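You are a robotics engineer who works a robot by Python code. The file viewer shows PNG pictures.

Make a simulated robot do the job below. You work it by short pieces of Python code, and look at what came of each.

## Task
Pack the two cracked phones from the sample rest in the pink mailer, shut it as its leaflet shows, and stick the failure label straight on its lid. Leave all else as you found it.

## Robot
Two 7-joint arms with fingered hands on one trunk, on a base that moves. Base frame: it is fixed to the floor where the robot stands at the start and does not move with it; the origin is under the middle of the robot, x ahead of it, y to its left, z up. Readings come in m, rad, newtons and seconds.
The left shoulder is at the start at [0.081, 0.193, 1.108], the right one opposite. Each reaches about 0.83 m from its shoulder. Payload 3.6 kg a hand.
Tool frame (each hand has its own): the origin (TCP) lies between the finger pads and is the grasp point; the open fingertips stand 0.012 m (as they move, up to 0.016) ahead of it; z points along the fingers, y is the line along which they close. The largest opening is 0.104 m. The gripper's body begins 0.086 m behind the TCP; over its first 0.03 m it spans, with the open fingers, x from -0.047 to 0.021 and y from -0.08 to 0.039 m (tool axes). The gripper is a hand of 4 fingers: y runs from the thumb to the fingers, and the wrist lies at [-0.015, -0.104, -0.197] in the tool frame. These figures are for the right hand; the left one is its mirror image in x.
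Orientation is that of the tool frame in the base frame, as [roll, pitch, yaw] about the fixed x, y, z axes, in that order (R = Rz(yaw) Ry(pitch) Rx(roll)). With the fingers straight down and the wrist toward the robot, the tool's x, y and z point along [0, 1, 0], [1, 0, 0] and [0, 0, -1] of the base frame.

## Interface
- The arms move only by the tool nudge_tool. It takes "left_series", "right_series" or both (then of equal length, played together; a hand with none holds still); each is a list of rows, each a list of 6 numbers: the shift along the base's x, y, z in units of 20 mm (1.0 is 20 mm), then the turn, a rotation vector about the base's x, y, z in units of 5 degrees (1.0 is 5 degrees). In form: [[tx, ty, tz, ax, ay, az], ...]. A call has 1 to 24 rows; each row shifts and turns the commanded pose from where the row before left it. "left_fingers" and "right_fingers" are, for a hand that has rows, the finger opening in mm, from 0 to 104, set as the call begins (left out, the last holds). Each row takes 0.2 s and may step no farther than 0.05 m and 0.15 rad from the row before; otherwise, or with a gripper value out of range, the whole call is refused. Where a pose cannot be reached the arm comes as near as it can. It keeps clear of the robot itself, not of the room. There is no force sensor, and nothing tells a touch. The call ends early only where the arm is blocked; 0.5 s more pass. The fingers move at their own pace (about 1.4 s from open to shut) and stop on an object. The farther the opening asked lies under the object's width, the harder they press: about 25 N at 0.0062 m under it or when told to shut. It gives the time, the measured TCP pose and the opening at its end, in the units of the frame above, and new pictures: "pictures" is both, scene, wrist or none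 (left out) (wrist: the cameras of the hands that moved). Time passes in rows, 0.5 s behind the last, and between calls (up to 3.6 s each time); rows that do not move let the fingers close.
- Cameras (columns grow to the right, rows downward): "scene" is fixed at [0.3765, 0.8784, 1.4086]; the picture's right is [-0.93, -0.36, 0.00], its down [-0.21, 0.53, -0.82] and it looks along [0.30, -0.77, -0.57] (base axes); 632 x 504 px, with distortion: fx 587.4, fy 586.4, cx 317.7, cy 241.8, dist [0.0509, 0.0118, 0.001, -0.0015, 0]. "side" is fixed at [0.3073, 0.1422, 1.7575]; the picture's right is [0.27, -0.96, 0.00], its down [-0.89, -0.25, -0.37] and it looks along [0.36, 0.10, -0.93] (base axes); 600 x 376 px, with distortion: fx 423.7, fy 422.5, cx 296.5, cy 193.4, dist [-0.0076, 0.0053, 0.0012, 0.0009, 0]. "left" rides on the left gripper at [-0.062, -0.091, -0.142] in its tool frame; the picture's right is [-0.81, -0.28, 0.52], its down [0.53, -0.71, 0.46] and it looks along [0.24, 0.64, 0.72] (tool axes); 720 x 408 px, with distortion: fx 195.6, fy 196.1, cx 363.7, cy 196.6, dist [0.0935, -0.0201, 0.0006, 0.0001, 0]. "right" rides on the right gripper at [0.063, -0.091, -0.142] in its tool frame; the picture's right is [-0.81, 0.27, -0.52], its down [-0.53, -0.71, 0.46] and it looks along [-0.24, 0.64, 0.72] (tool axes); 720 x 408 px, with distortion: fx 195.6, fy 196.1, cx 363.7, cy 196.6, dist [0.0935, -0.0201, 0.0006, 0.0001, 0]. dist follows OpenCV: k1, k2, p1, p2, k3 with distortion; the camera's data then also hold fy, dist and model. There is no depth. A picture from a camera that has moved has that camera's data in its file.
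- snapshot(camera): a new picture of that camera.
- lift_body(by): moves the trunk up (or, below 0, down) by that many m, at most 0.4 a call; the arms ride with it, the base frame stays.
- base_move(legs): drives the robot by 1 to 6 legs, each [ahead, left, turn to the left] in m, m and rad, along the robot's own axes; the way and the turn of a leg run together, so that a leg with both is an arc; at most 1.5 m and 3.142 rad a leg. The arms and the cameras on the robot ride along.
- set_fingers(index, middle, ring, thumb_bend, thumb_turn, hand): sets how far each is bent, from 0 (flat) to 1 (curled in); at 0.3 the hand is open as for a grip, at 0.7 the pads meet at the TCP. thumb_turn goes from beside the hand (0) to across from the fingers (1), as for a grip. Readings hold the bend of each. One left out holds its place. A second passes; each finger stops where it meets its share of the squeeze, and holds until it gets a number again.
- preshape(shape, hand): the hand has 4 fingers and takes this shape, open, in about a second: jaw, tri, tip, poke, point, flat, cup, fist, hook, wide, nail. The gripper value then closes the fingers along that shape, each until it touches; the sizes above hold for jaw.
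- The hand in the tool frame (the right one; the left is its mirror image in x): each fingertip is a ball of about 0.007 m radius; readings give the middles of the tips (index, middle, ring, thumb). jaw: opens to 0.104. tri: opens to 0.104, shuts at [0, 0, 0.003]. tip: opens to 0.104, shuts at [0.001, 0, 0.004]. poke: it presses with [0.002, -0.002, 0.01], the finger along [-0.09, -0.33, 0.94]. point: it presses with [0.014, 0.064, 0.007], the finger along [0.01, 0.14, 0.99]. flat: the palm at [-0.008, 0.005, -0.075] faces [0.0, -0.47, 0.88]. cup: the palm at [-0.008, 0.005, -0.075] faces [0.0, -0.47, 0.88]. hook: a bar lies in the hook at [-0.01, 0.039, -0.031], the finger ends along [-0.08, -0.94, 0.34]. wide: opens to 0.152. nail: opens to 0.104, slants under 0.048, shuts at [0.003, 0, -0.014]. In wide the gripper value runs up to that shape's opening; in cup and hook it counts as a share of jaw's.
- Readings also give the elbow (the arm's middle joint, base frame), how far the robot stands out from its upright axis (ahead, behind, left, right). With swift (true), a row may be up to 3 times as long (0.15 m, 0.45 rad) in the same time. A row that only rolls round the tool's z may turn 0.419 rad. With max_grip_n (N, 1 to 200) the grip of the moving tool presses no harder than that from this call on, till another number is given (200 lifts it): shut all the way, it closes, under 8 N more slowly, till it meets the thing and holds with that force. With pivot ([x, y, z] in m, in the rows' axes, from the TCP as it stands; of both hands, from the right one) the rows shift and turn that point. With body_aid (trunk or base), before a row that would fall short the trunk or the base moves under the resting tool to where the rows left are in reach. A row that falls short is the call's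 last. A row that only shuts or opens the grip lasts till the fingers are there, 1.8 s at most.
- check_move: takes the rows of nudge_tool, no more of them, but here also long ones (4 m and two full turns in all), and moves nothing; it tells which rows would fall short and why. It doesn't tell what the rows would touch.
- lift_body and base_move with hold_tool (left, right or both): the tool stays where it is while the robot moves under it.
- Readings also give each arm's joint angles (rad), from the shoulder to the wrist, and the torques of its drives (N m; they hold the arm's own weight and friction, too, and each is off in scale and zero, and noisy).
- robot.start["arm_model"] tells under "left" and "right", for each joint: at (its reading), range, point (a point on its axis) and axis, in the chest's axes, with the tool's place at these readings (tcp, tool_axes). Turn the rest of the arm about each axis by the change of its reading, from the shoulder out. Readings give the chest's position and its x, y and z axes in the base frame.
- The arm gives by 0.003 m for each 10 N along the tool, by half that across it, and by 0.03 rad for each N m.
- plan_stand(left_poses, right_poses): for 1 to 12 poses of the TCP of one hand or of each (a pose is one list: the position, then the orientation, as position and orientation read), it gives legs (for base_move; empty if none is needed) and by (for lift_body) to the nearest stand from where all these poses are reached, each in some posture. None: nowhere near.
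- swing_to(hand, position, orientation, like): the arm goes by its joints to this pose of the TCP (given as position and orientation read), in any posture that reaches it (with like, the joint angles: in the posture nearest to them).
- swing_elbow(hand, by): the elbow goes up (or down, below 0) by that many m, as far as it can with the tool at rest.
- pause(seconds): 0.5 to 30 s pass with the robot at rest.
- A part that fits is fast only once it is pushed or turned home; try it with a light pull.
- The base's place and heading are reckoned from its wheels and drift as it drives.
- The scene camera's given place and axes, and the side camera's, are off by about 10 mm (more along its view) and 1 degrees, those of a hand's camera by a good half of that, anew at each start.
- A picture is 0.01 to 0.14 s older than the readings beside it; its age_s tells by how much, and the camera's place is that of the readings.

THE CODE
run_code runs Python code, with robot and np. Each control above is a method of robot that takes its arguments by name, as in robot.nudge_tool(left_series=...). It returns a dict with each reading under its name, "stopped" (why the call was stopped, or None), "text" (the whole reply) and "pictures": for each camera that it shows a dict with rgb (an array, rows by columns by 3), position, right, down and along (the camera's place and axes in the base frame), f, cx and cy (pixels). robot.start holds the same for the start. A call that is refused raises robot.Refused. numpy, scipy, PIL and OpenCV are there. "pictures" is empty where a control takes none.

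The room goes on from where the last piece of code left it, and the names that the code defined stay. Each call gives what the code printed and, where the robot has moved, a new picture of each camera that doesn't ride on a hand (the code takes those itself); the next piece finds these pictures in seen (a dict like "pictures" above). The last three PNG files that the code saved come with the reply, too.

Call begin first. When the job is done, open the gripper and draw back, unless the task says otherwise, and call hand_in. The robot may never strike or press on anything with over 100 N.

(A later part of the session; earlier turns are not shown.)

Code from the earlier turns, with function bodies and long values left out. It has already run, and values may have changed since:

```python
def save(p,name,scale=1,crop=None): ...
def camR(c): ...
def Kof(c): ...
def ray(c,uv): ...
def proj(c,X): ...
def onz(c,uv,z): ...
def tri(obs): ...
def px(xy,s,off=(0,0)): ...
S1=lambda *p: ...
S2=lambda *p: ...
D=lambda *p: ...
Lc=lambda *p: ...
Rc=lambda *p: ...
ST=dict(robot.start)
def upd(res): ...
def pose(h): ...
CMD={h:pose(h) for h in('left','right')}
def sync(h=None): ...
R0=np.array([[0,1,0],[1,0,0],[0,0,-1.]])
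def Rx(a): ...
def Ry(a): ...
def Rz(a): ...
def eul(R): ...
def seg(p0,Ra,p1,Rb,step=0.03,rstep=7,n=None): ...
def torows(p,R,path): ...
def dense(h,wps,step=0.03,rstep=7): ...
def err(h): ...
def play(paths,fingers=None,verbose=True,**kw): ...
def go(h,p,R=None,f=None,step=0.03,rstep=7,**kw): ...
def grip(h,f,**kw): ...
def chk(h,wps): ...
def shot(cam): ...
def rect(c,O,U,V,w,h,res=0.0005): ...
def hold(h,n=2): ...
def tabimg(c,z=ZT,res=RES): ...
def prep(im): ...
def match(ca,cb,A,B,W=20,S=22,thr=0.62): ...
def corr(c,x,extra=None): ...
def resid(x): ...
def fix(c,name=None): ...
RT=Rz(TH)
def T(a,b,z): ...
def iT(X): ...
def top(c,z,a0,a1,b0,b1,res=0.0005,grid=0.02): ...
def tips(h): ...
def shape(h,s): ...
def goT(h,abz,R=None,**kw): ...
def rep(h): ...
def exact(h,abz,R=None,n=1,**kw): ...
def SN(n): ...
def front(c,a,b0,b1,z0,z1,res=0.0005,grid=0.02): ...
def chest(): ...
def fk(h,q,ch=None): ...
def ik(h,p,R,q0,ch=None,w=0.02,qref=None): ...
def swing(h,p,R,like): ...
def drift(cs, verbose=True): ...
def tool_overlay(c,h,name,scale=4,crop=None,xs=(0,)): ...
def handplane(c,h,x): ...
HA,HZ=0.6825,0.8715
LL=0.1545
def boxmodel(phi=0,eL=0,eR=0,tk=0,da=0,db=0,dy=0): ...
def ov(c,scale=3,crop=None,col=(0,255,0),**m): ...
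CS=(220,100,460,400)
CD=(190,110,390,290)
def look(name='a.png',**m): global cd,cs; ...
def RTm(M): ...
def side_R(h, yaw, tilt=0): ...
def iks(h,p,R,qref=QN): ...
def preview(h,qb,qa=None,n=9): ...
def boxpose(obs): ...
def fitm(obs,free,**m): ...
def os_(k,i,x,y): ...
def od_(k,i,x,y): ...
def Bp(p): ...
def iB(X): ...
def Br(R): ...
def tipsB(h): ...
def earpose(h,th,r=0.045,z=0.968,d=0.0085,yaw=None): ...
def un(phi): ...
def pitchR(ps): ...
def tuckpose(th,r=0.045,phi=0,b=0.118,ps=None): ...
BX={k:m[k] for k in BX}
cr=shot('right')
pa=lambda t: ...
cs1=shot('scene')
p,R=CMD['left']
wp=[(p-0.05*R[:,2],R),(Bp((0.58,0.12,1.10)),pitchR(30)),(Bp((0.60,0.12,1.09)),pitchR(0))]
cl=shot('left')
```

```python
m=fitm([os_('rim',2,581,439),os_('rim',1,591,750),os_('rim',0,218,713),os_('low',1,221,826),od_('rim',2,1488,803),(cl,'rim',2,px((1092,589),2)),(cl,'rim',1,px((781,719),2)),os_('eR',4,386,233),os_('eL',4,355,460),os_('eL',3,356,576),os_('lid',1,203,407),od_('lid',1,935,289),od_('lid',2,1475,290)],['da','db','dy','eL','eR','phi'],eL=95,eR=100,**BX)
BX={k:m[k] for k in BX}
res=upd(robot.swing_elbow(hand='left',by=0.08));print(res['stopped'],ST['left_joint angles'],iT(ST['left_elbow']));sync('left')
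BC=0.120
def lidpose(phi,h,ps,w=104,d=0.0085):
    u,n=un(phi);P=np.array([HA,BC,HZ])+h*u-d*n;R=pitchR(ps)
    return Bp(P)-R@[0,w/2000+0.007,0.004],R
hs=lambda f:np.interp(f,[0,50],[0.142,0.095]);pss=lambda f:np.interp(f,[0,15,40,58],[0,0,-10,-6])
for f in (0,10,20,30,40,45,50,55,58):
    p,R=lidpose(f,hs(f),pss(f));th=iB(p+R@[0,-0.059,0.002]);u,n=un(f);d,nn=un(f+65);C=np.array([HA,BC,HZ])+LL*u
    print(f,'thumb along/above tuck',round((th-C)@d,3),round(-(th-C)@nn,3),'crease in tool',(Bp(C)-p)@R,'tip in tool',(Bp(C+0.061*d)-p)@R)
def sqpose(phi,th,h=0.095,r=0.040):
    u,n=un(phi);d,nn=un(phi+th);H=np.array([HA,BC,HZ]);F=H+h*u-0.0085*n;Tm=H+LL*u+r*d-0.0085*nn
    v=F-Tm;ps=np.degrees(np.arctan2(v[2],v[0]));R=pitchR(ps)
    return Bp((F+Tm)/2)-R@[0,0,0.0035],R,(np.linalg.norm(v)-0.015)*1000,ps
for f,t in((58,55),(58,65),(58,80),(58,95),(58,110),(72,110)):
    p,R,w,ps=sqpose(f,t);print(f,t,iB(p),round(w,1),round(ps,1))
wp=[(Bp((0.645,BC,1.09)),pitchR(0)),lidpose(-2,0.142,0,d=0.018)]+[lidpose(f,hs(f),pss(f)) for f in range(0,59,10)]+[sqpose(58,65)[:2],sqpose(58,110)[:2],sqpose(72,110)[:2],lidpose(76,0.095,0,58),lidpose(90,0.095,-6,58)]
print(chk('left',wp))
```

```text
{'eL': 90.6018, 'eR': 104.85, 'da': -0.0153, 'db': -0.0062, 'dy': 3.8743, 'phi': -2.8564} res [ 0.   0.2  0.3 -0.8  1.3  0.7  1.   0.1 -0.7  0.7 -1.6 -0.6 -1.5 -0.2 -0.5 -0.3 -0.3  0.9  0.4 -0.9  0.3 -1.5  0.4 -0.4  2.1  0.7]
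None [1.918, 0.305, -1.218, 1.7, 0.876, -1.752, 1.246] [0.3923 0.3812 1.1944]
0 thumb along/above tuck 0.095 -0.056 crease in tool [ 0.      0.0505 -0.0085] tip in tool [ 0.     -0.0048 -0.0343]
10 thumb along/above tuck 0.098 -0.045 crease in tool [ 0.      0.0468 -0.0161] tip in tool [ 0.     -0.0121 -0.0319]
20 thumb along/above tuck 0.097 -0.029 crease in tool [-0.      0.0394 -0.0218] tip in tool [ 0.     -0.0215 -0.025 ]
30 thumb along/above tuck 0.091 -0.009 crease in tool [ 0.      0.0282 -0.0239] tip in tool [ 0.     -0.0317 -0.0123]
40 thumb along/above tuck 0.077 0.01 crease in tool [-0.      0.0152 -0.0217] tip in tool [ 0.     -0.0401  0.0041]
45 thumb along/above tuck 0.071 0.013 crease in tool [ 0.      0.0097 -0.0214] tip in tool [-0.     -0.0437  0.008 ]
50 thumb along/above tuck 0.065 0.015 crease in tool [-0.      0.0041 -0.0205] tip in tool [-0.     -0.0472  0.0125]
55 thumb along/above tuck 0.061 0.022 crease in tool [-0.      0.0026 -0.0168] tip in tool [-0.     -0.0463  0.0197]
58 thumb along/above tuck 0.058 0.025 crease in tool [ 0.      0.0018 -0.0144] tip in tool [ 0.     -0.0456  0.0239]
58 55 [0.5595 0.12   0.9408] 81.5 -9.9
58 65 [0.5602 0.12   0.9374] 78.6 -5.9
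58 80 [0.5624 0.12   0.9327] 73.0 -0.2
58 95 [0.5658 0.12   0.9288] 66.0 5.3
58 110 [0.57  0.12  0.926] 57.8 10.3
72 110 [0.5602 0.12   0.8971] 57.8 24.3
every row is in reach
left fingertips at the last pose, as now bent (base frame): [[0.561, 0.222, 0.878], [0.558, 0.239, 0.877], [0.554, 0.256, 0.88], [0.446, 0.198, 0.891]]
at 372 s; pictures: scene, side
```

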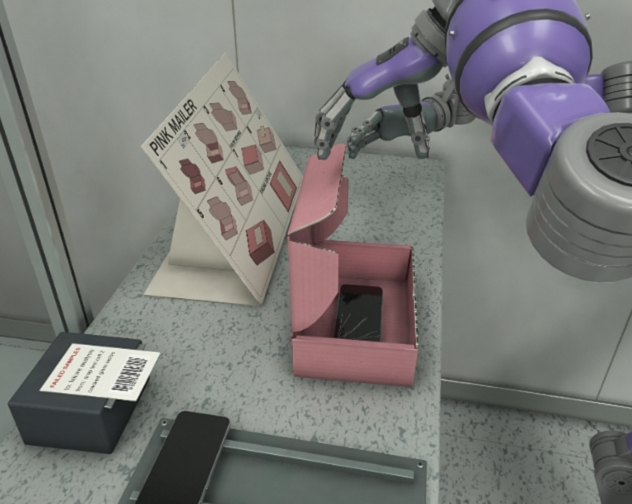

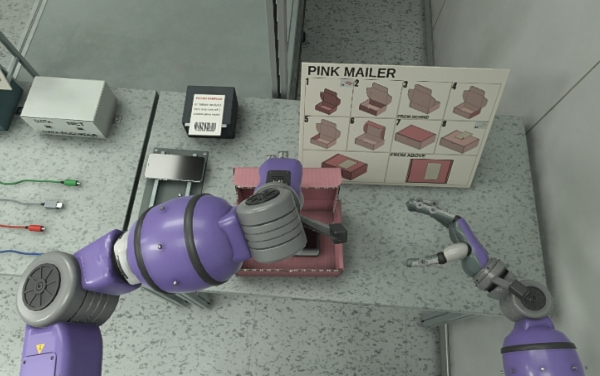

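```python
play({'left':dense('left',[(Bp((0.65,BC,1.09)),pitchR(0)),lidpose(-3,0.142,0,d=0.018)],step=0.012)},{'left':104});print(tipsB('left'))
play({'left':[lidpose(f,hs(f),pss(f)) for f in np.arange(-2,29,2.)]});print(tipsB('left'),ST['left_joint angles'])
MM=dict(eL=95,eR=102,tk=65)
look(phi=28,**MM,**BX);cl=shot('left');save(ov(cl,2,phi=28,**MM,**BX),'b.png')
```

```text
left t 376.8 p [0.5966 0.2387 1.0131] err [-2.  -0.  -3.3] [-0.2  0.3  0.1] w 0.1037
[[0.7048 0.1149 1.0093]
 [0.7058 0.1314 1.0093]
 [0.7055 0.1484 1.0125]
 [0.587  0.1199 1.0113]]
left t 380.6 p [0.529  0.2213 0.9862] err [-0.5  1.3 -0.8] [-0.2 -0.1  0. ] w 0.1012
[[0.6241 0.1157 0.9754]
 [0.6355 0.1322 0.9774]
 [0.6355 0.1492 0.9806]
 [0.5172 0.121  0.9894]] [1.733, 0.339, -1.299, 1.745, 0.801, -1.667, 1.321]
at 382 s; pictures: scene, side, a.png, b.png
```

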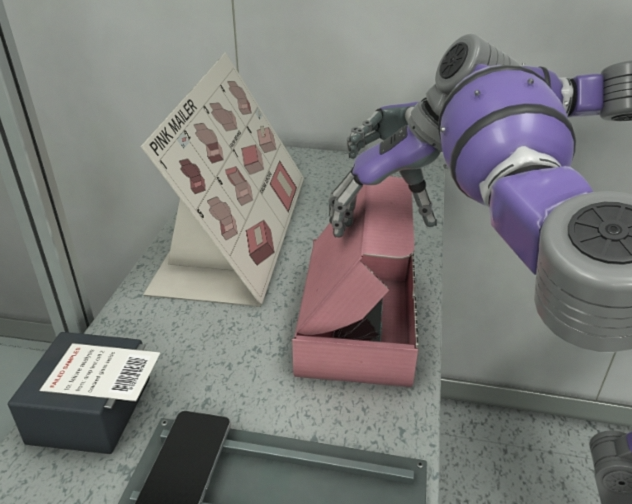

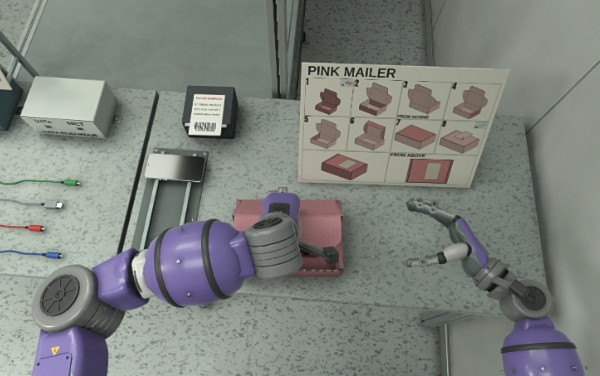

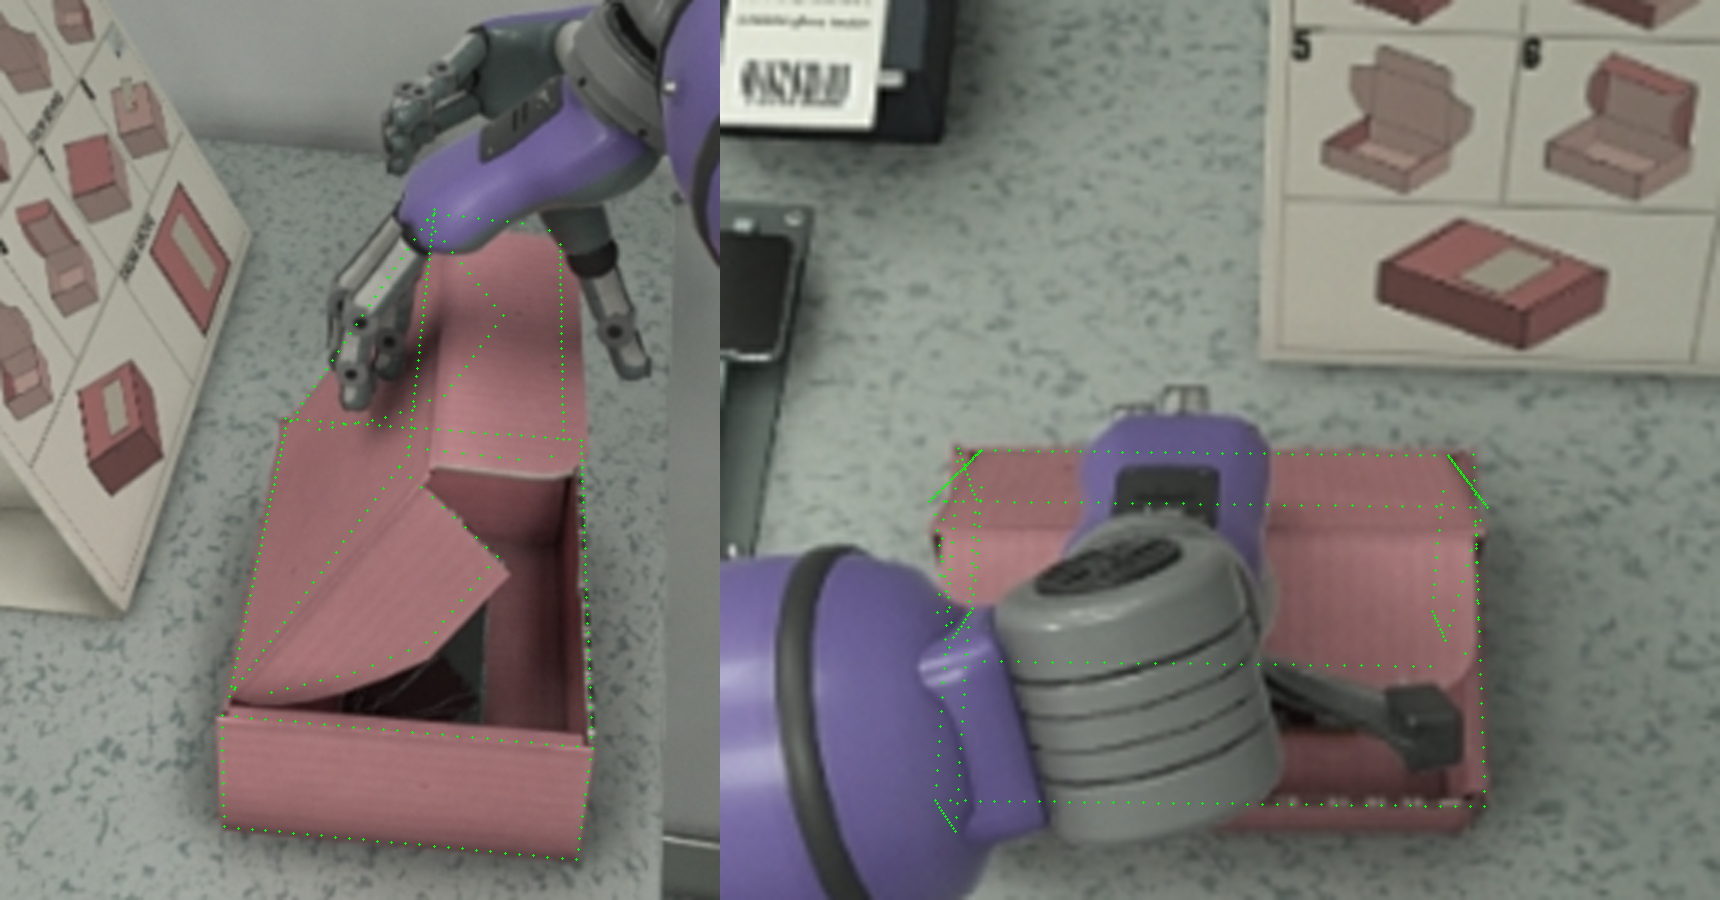

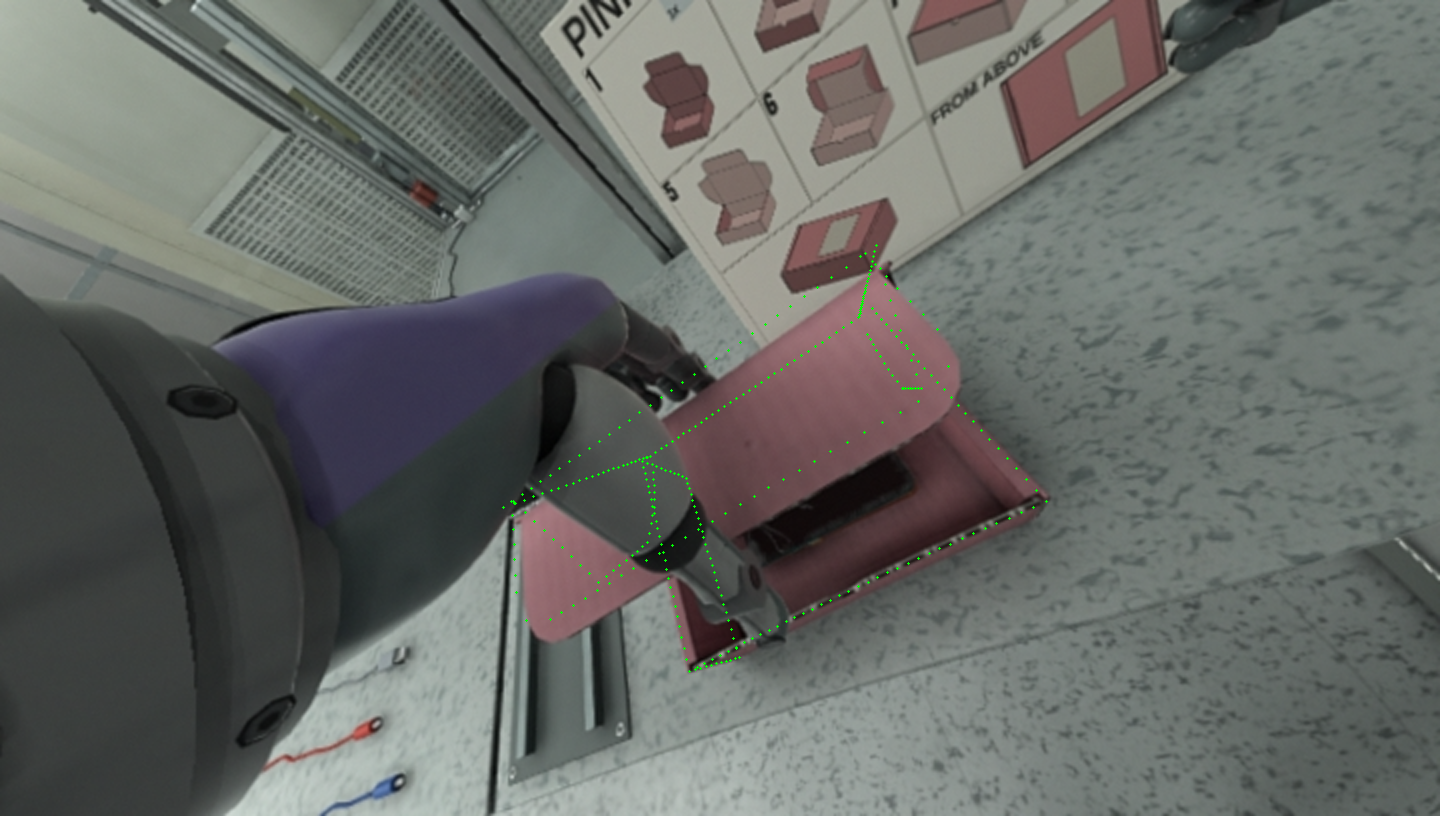

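```python
def lidphi(h='left'):
    t=tipsB(h)[:3]-[HA,0,HZ];rr=np.hypot(t[:,0],t[:,2]);return np.round(np.degrees(np.arctan2(-t[:,0],t[:,2])+np.arcsin(0.0085/rr)),1),np.round(rr,4)
print(lidphi())
play({'left':[lidpose(f,hs(f),pss(f+4)) for f in np.arange(30,51,2.)]});print(tipsB('left'),lidphi(),ST['left_joint angles'])
f0=lidphi()[0].max()
look(phi=f0,**MM,**BX);cl=shot('left');save(ov(cl,2,phi=f0,**MM,**BX),'b.png');cr=shot('right');save(ov(cr,3,(180,130,480,400),phi=f0,**MM,**BX),'c.png')
```

```text
(array([33.4, 28.1, 27.4]), array([0.1192, 0.1159, 0.1188]))
left t 386.5 p [0.5089 0.2142 0.9506] err [-1.1 -0.5  0.5] [-0.1  0.1  0. ] w 0.1009
[[0.6049 0.1137 0.9398]
 [0.614  0.1306 0.94  ]
 [0.614  0.1476 0.9432]
 [0.4961 0.1194 0.9558]] (array([53.4, 50.1, 48.6]), array([0.1034, 0.0969, 0.0991])) [1.676, 0.351, -1.347, 1.784, 0.775, -1.646, 1.374]
at 389 s; pictures: scene, side, a.png, b.png, c.png
```

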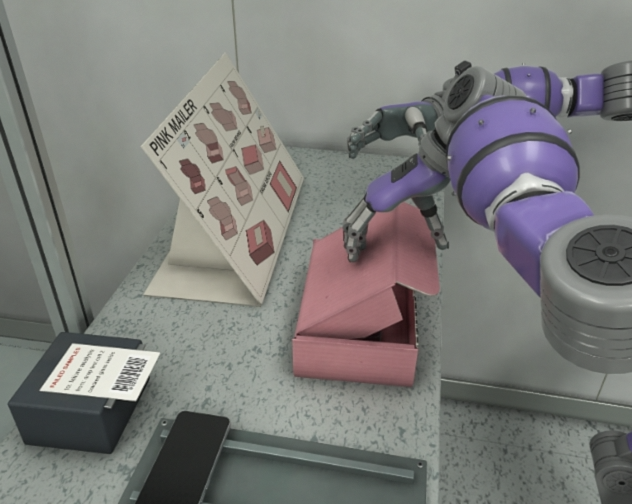

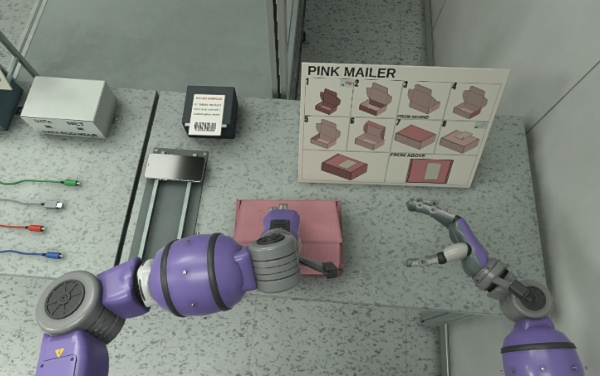

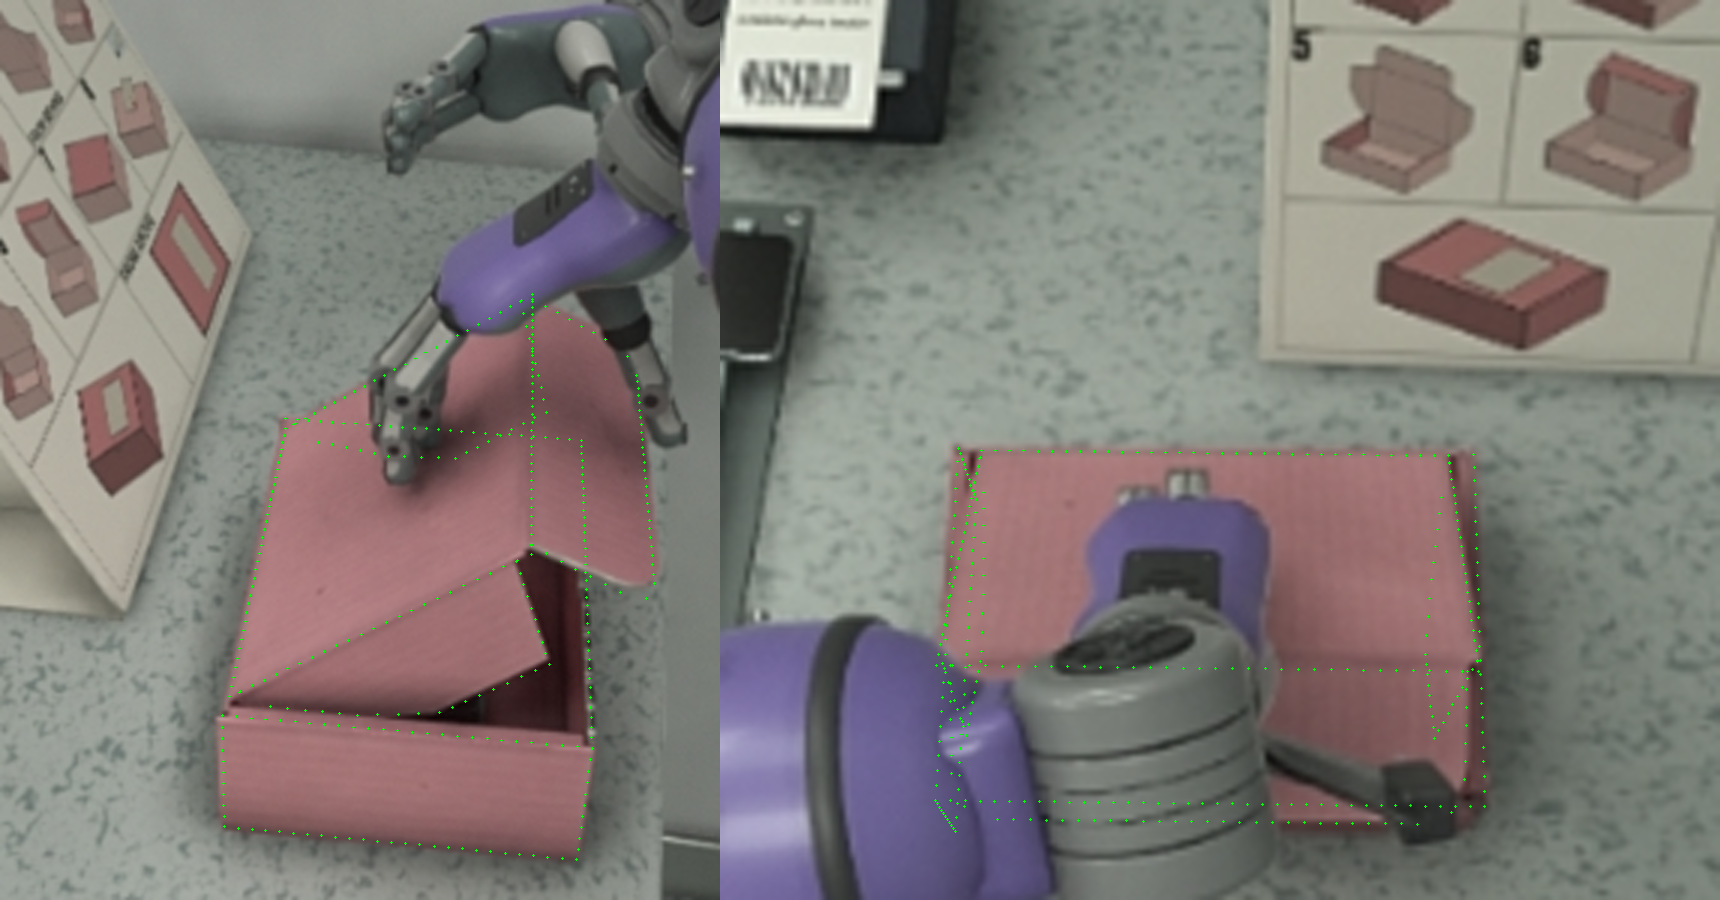

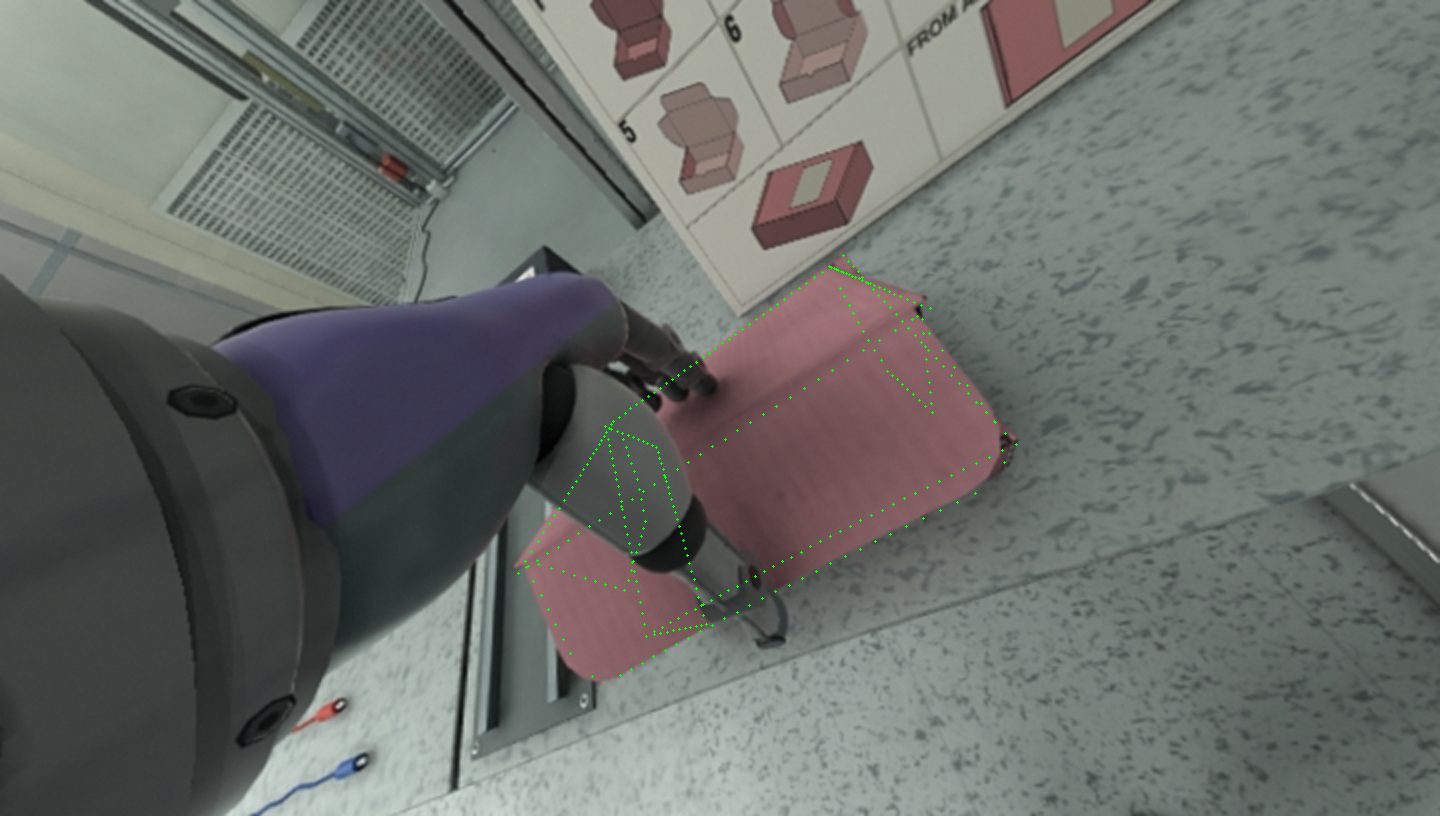

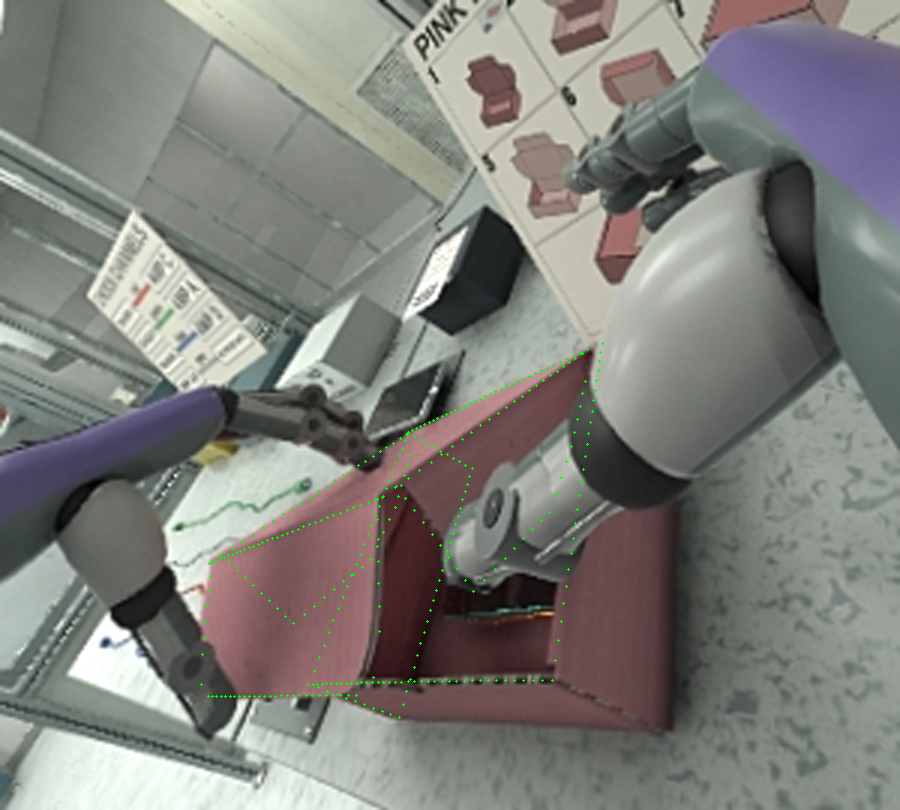

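```python
play({'left':[lidpose(f,0.095,-8) for f in (52,54,56)]},verbose=False)
for w in (97,90,83):
    go('left',*lidpose(56,0.095,-9,w),f=w,verbose=False)
print(tipsB('left'),lidphi())
for th in (66,78,90):
    p,R,w,ps=sqpose(57,th);go('left',p,R,f=w,verbose=False,rstep=3);print(th,w,ST['left_grip_width'],tipsB('left')[[0,1,3]].ravel(),lidphi()[0])
MM['tk']=90
cr=shot('right');look(phi=58,**MM,**BX);save(ov(cr,5,(180,240,400,400),phi=58,**MM,**BX),'c.png')
```

```text
[[0.6097 0.1146 0.9321]
 [0.6109 0.1319 0.9318]
 [0.6107 0.1475 0.9362]
 [0.5117 0.1203 0.9477]] (array([55.4, 55.1, 53. ]), array([0.0947, 0.0936, 0.0967]))
66 78.31294185545124 0.0794 [0.6041 0.1148 0.9307 0.6066 0.1325 0.9307 0.5163 0.1208 0.9406] [57.9 57.1 56.2]
78 73.8757732771457 0.0679 [0.6016 0.1149 0.9303 0.6048 0.1323 0.9309 0.5219 0.1209 0.9354] [58.9 57.6 56.9]
90 68.52394866144674 0.0692 [0.6045 0.1153 0.9291 0.6064 0.1323 0.9297 0.5185 0.1207 0.9265] [58.6 57.7 56. ]
at 398 s; pictures: scene, side, a.png, c.png
```

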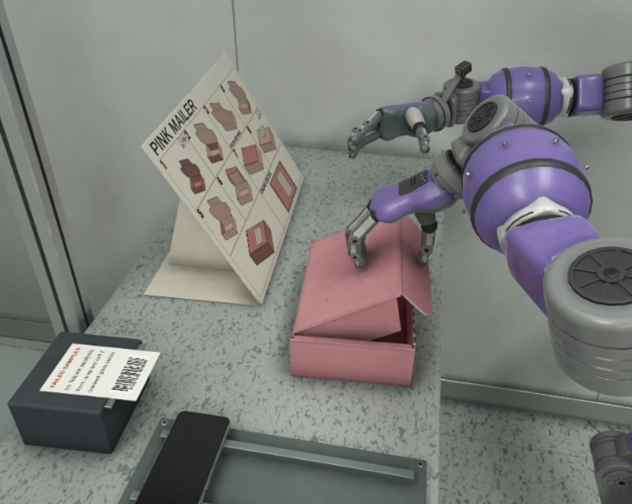

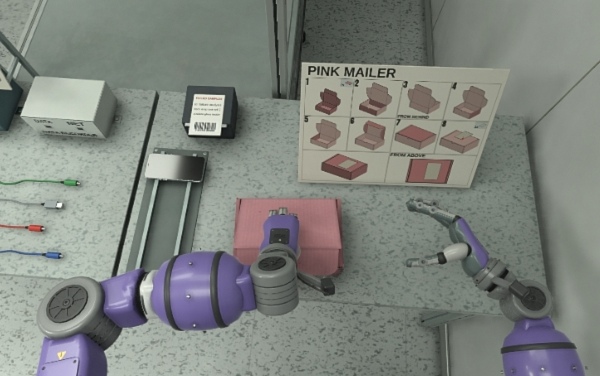

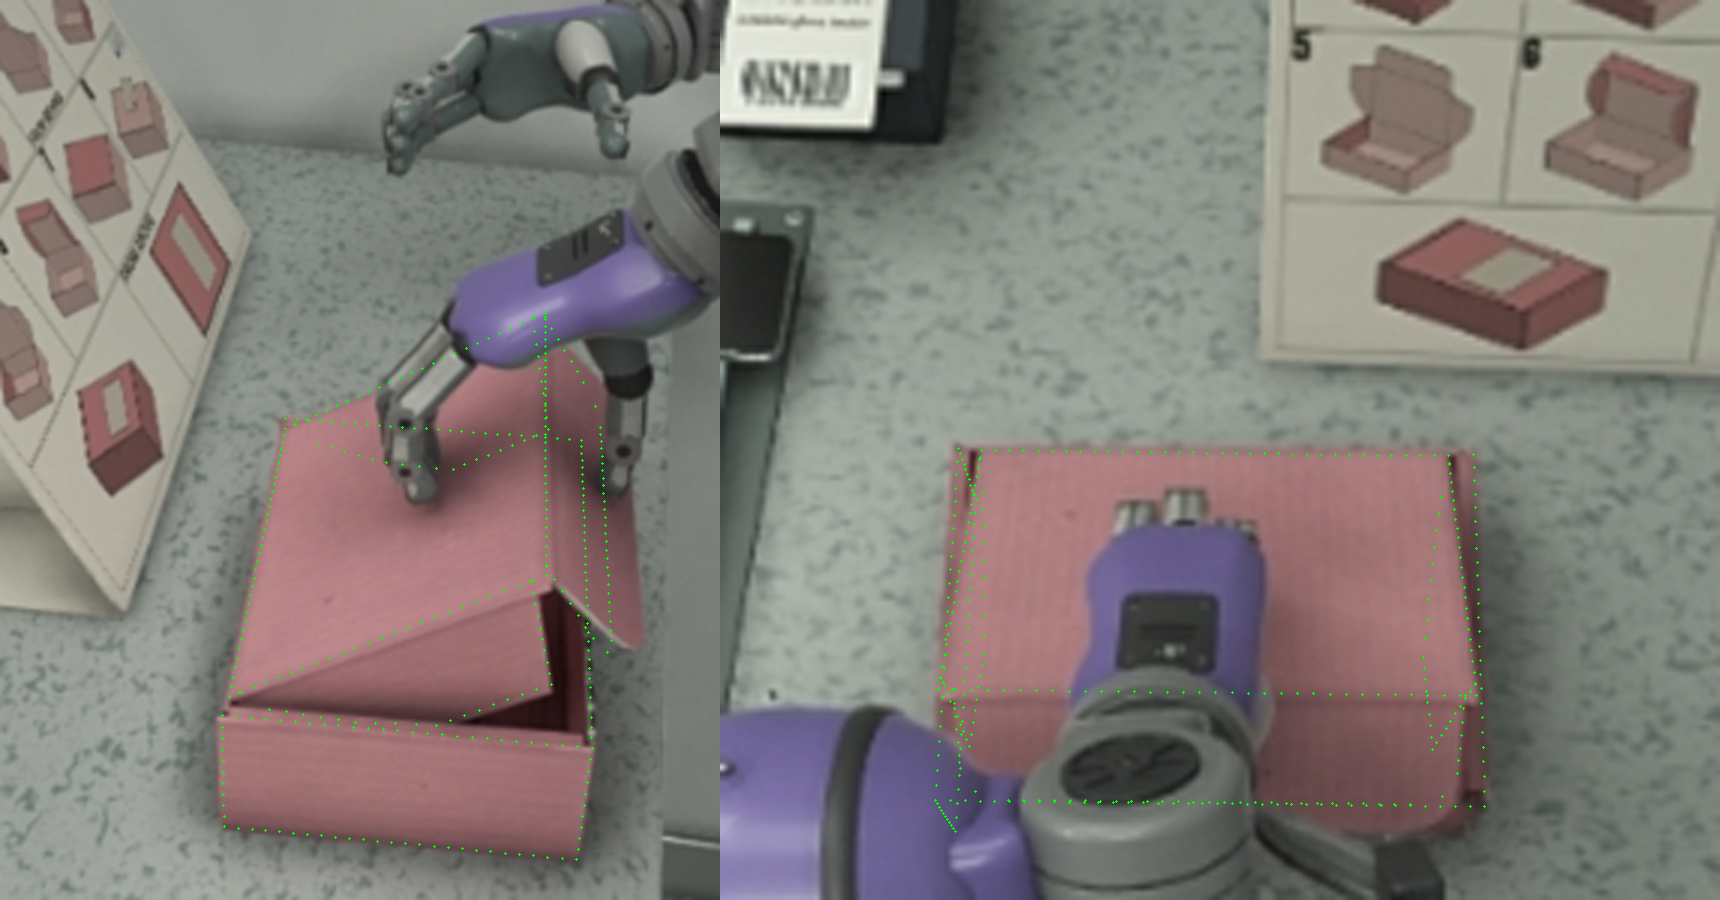

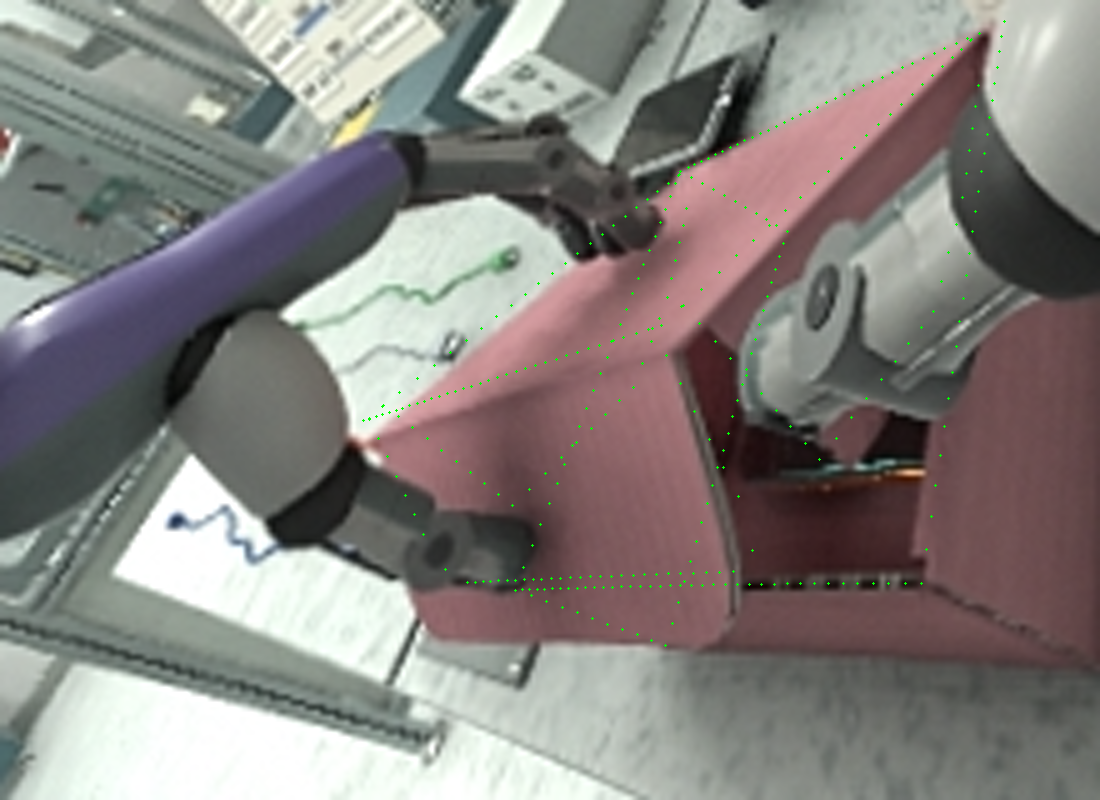

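```python
BX['da']+=0.0008
def est():
    t=tipsB('left');phi=lidphi()[0].max()+0.8;u,n=un(phi);C=np.array([HA,0,HZ])+LL*u;v=t[3]-C;r=np.hypot(v[0],v[2])
    dr=np.degrees(np.arctan2(-v[0],v[2]))%360+np.degrees(np.arcsin(0.0080/r));tip=C+0.061*un(dr)[0]
    return round(phi,1),round(dr-phi,1),round(r,4),np.round(tip[[0,2]],4)
def sq2(phi,th,bt=0.005,h=0.095,r=0.039):
    u,n=un(phi);d,nn=un(phi+th);H=np.array([HA,BC,HZ]);F=H+h*u-0.0110*n;Tm=H+LL*u+r*d-(0.0085-bt)*nn
    v=F-Tm;ps=np.degrees(np.arctan2(v[2],v[0]));R=pitchR(ps)
    return Bp((F+Tm)/2)-R@[0,0,0.0035],R,(np.linalg.norm(v)-0.015)*1000
print(est(),[round(sq2(58,t)[2],1) for t in (92,102,111)])
bt=0.005;wl_=68.5
for th in (96,111):
    p,R,w=sq2(58,th,bt);go('left',p,R,f=w,verbose=False,rstep=3);wl_=w;print(th,round(w,1),ST['left_grip_width'],est())
for k in range(2):
    if est()[1]<107:
        bt+=max(0.0042,np.radians(111-est()[1])*0.039);p,R,w=sq2(58,111,bt);w=min(w,wl_-3.2);go('left',p,R,f=w,verbose=False,rstep=3);wl_=w;print('more',bt,round(w,1),ST['left_grip_width'],est())
e=est()
if e[1]>=106:
    play({'left':[sq2(f,111,bt)[:2] for f in np.arange(60.5,71.1,2.1)]});e=est();print(e)
    if e[0]>=68 and e[3][0]>0.530:
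        print('entered')
c1=shot('right');cs=shot('scene');e=est();print(e,ST['t'])
MM['tk']=e[1]
save(ov(c1,5,(180,240,400,400),phi=e[0],**MM,**BX),'b.png');save(ov(cs,4,(260,180,460,400),phi=e[0],**MM,**BX),'a.png')
```

```text
(np.float64(59.6), np.float64(78.5), np.float64(0.0391), array([0.5085, 0.9043])) [np.float64(64.4), np.float64(59.1), np.float64(53.9)]
96 62.4 0.0618 (np.float64(58.7), np.float64(99.0), np.float64(0.0387), array([0.5273, 0.8953]))
111 53.9 0.051 (np.float64(58.7), np.float64(119.4), np.float64(0.0368), array([0.5485, 0.8908]))
left t 403.9 p [0.5174 0.2162 0.9009] err [ 0.2 -0.4 -0. ] [ 0.1  0.1 -0.1] w 0.0533
(np.float64(71.0), np.float64(115.0), np.float64(0.0388), array([0.5427, 0.8611]))
entered
(np.float64(71.0), np.float64(115.0), np.float64(0.0388), array([0.5427, 0.8611])) 403.9
at 404 s; pictures: scene, side, b.png, a.png
```

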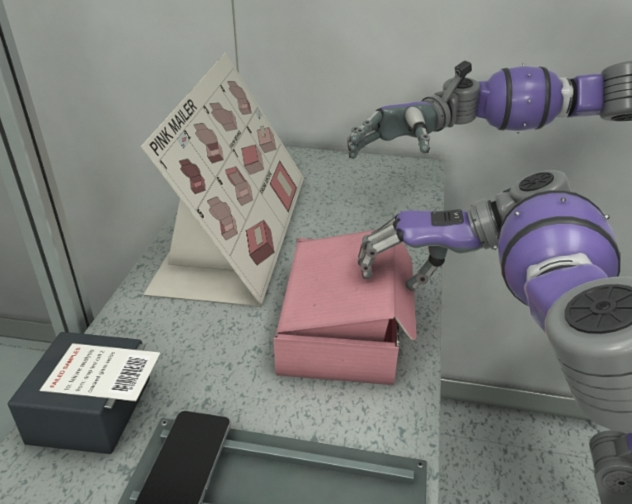

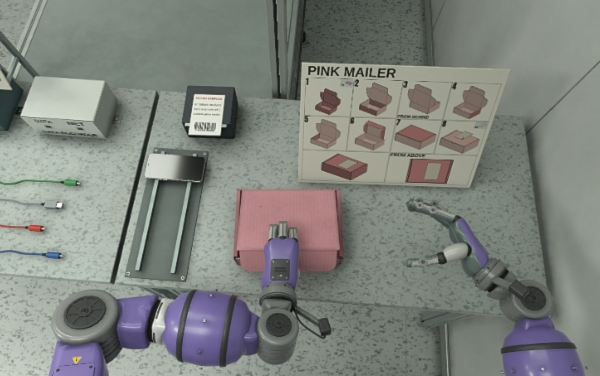

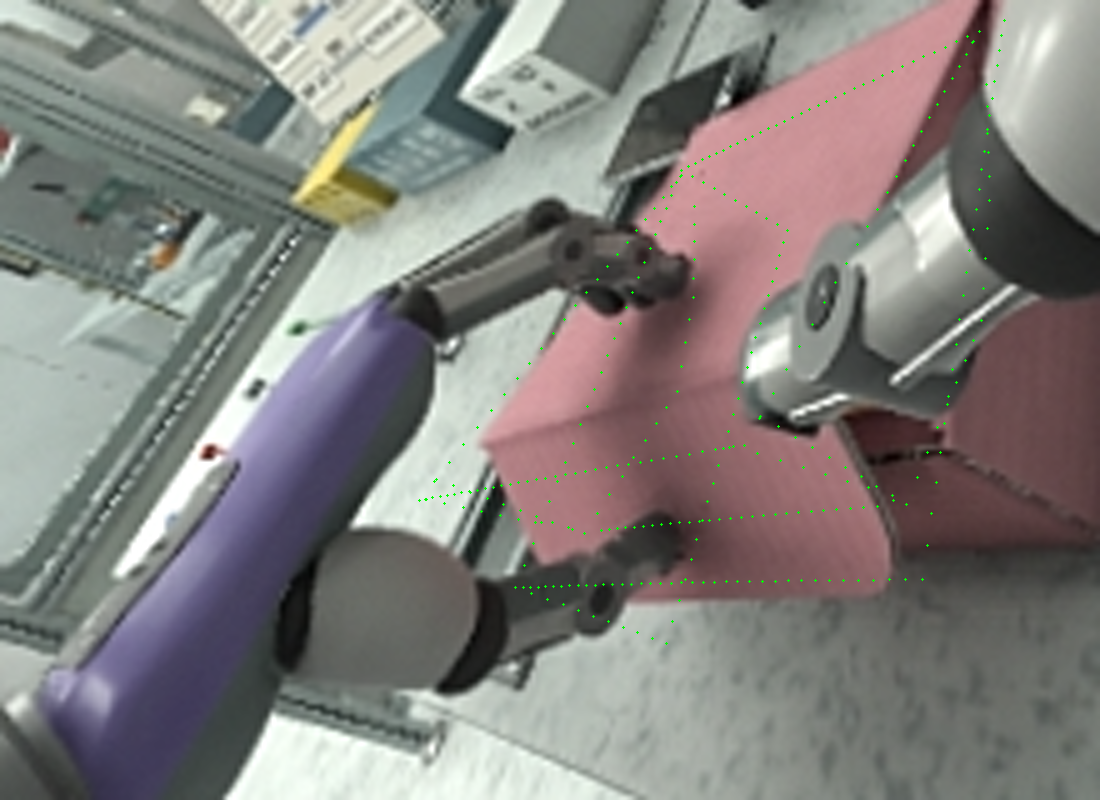

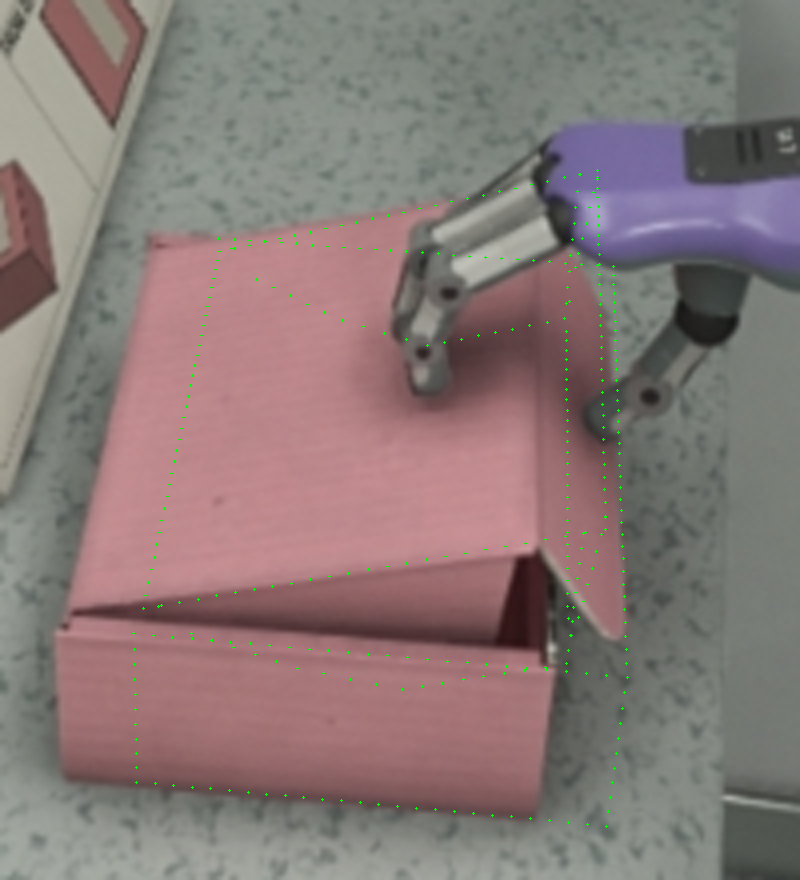

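```python
cd=SN('side');S4=lambda k,i,x,y:(cs,k,i,px((x,y),4,(260,180)))
save(ov(cd,5,CD),'a.png')
m=fitm([S4('rim',0,58,629),S4('rim',1,553,670),S4('rim',3,149,235),S4('low',1,64,776),S4('low',2,536,815),S4('lid',1,535,551),S4('tk',2,616,638)],['da','db','dy','phi','tk'],eL=95,eR=100,phi=70,tk=80,**BX)
BX={k:m[k] for k in BX}
save(np.hstack([ov(cs,3,CS,**m),ov(cd,5,CD,**m)]),'a.png')
def stopR(ps=-22,roll=30): return Br(RT@Rx(roll)@Ry(-ps)@R0)
for ps,roll in((-22,30),(-15,35),(-10,40)):
    R=stopR(ps,roll);p=Bp((0.704,0.115,0.856));print(iT(R[:,2]),iT(p+R@[-0.015,-0.104,-0.197]))
    print(chk('right',[(Bp((0.68,-0.08,1.0)),R),(Bp((0.715,0.04,0.94)),R),(Bp((0.715,0.115,0.87)),R),(p,R)]))
```

```text
{'eL': 95, 'eR': 100, 'phi': 75.3619, 'tk': 71.5194, 'da': 0.0114, 'db': -0.0044, 'dy': 4.7985} res [ 0.4  0.2 -0.7 -0.8  0.2 -0.   0.5  0.5 -0.6  0.2 -0.  -0.8  0.3  0.7]
[-0.4121  0.4306 -0.803 ] [ 0.7036 -0.0063  1.0404]
right hand would fall short: row 1, 2, 3, 4 (row 1: the arm is stretched; short by 0.015 m and 0.105 rad; the last pose is in reach with the trunk moved by -0.1 m; with body_aid the robot looks for a place from which the rows are in reach)
right fingertips at the last pose, as now bent (base frame): [[0.725, 0.286, 0.839], [0.731, 0.273, 0.829], [0.737, 0.258, 0.823], [0.63, 0.229, 0.875]]
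[-0.3043  0.5304 -0.7912] [ 0.678  -0.0216  1.0253]
right hand would fall short: row 2, 3, 4 (row 2: the arm is stretched; short by 0.055 m and 0.0 rad; the last pose is in reach with the trunk moved by -0.05 m; with body_aid the robot looks for a place from which the rows are in reach)
right fingertips at the last pose, as now bent (base frame): [[0.728, 0.284, 0.846], [0.734, 0.272, 0.835], [0.739, 0.258, 0.827], [0.627, 0.231, 0.869]]
[-0.226   0.6163 -0.7544] [ 0.6602 -0.034   1.0088]
right hand would fall short: row 3 (row 3: the arm is stretched; short by 0.044 m and 0.0 rad; the last pose is in reach with the trunk moved by -0.1 m; with body_aid the robot looks for a place from which the rows are in reach)
right fingertips at the last pose, as now bent (base frame): [[0.73, 0.282, 0.851], [0.736, 0.272, 0.839], [0.741, 0.257, 0.83], [0.626, 0.233, 0.864]]
at 407 s; pictures: scene, side, a.png
```

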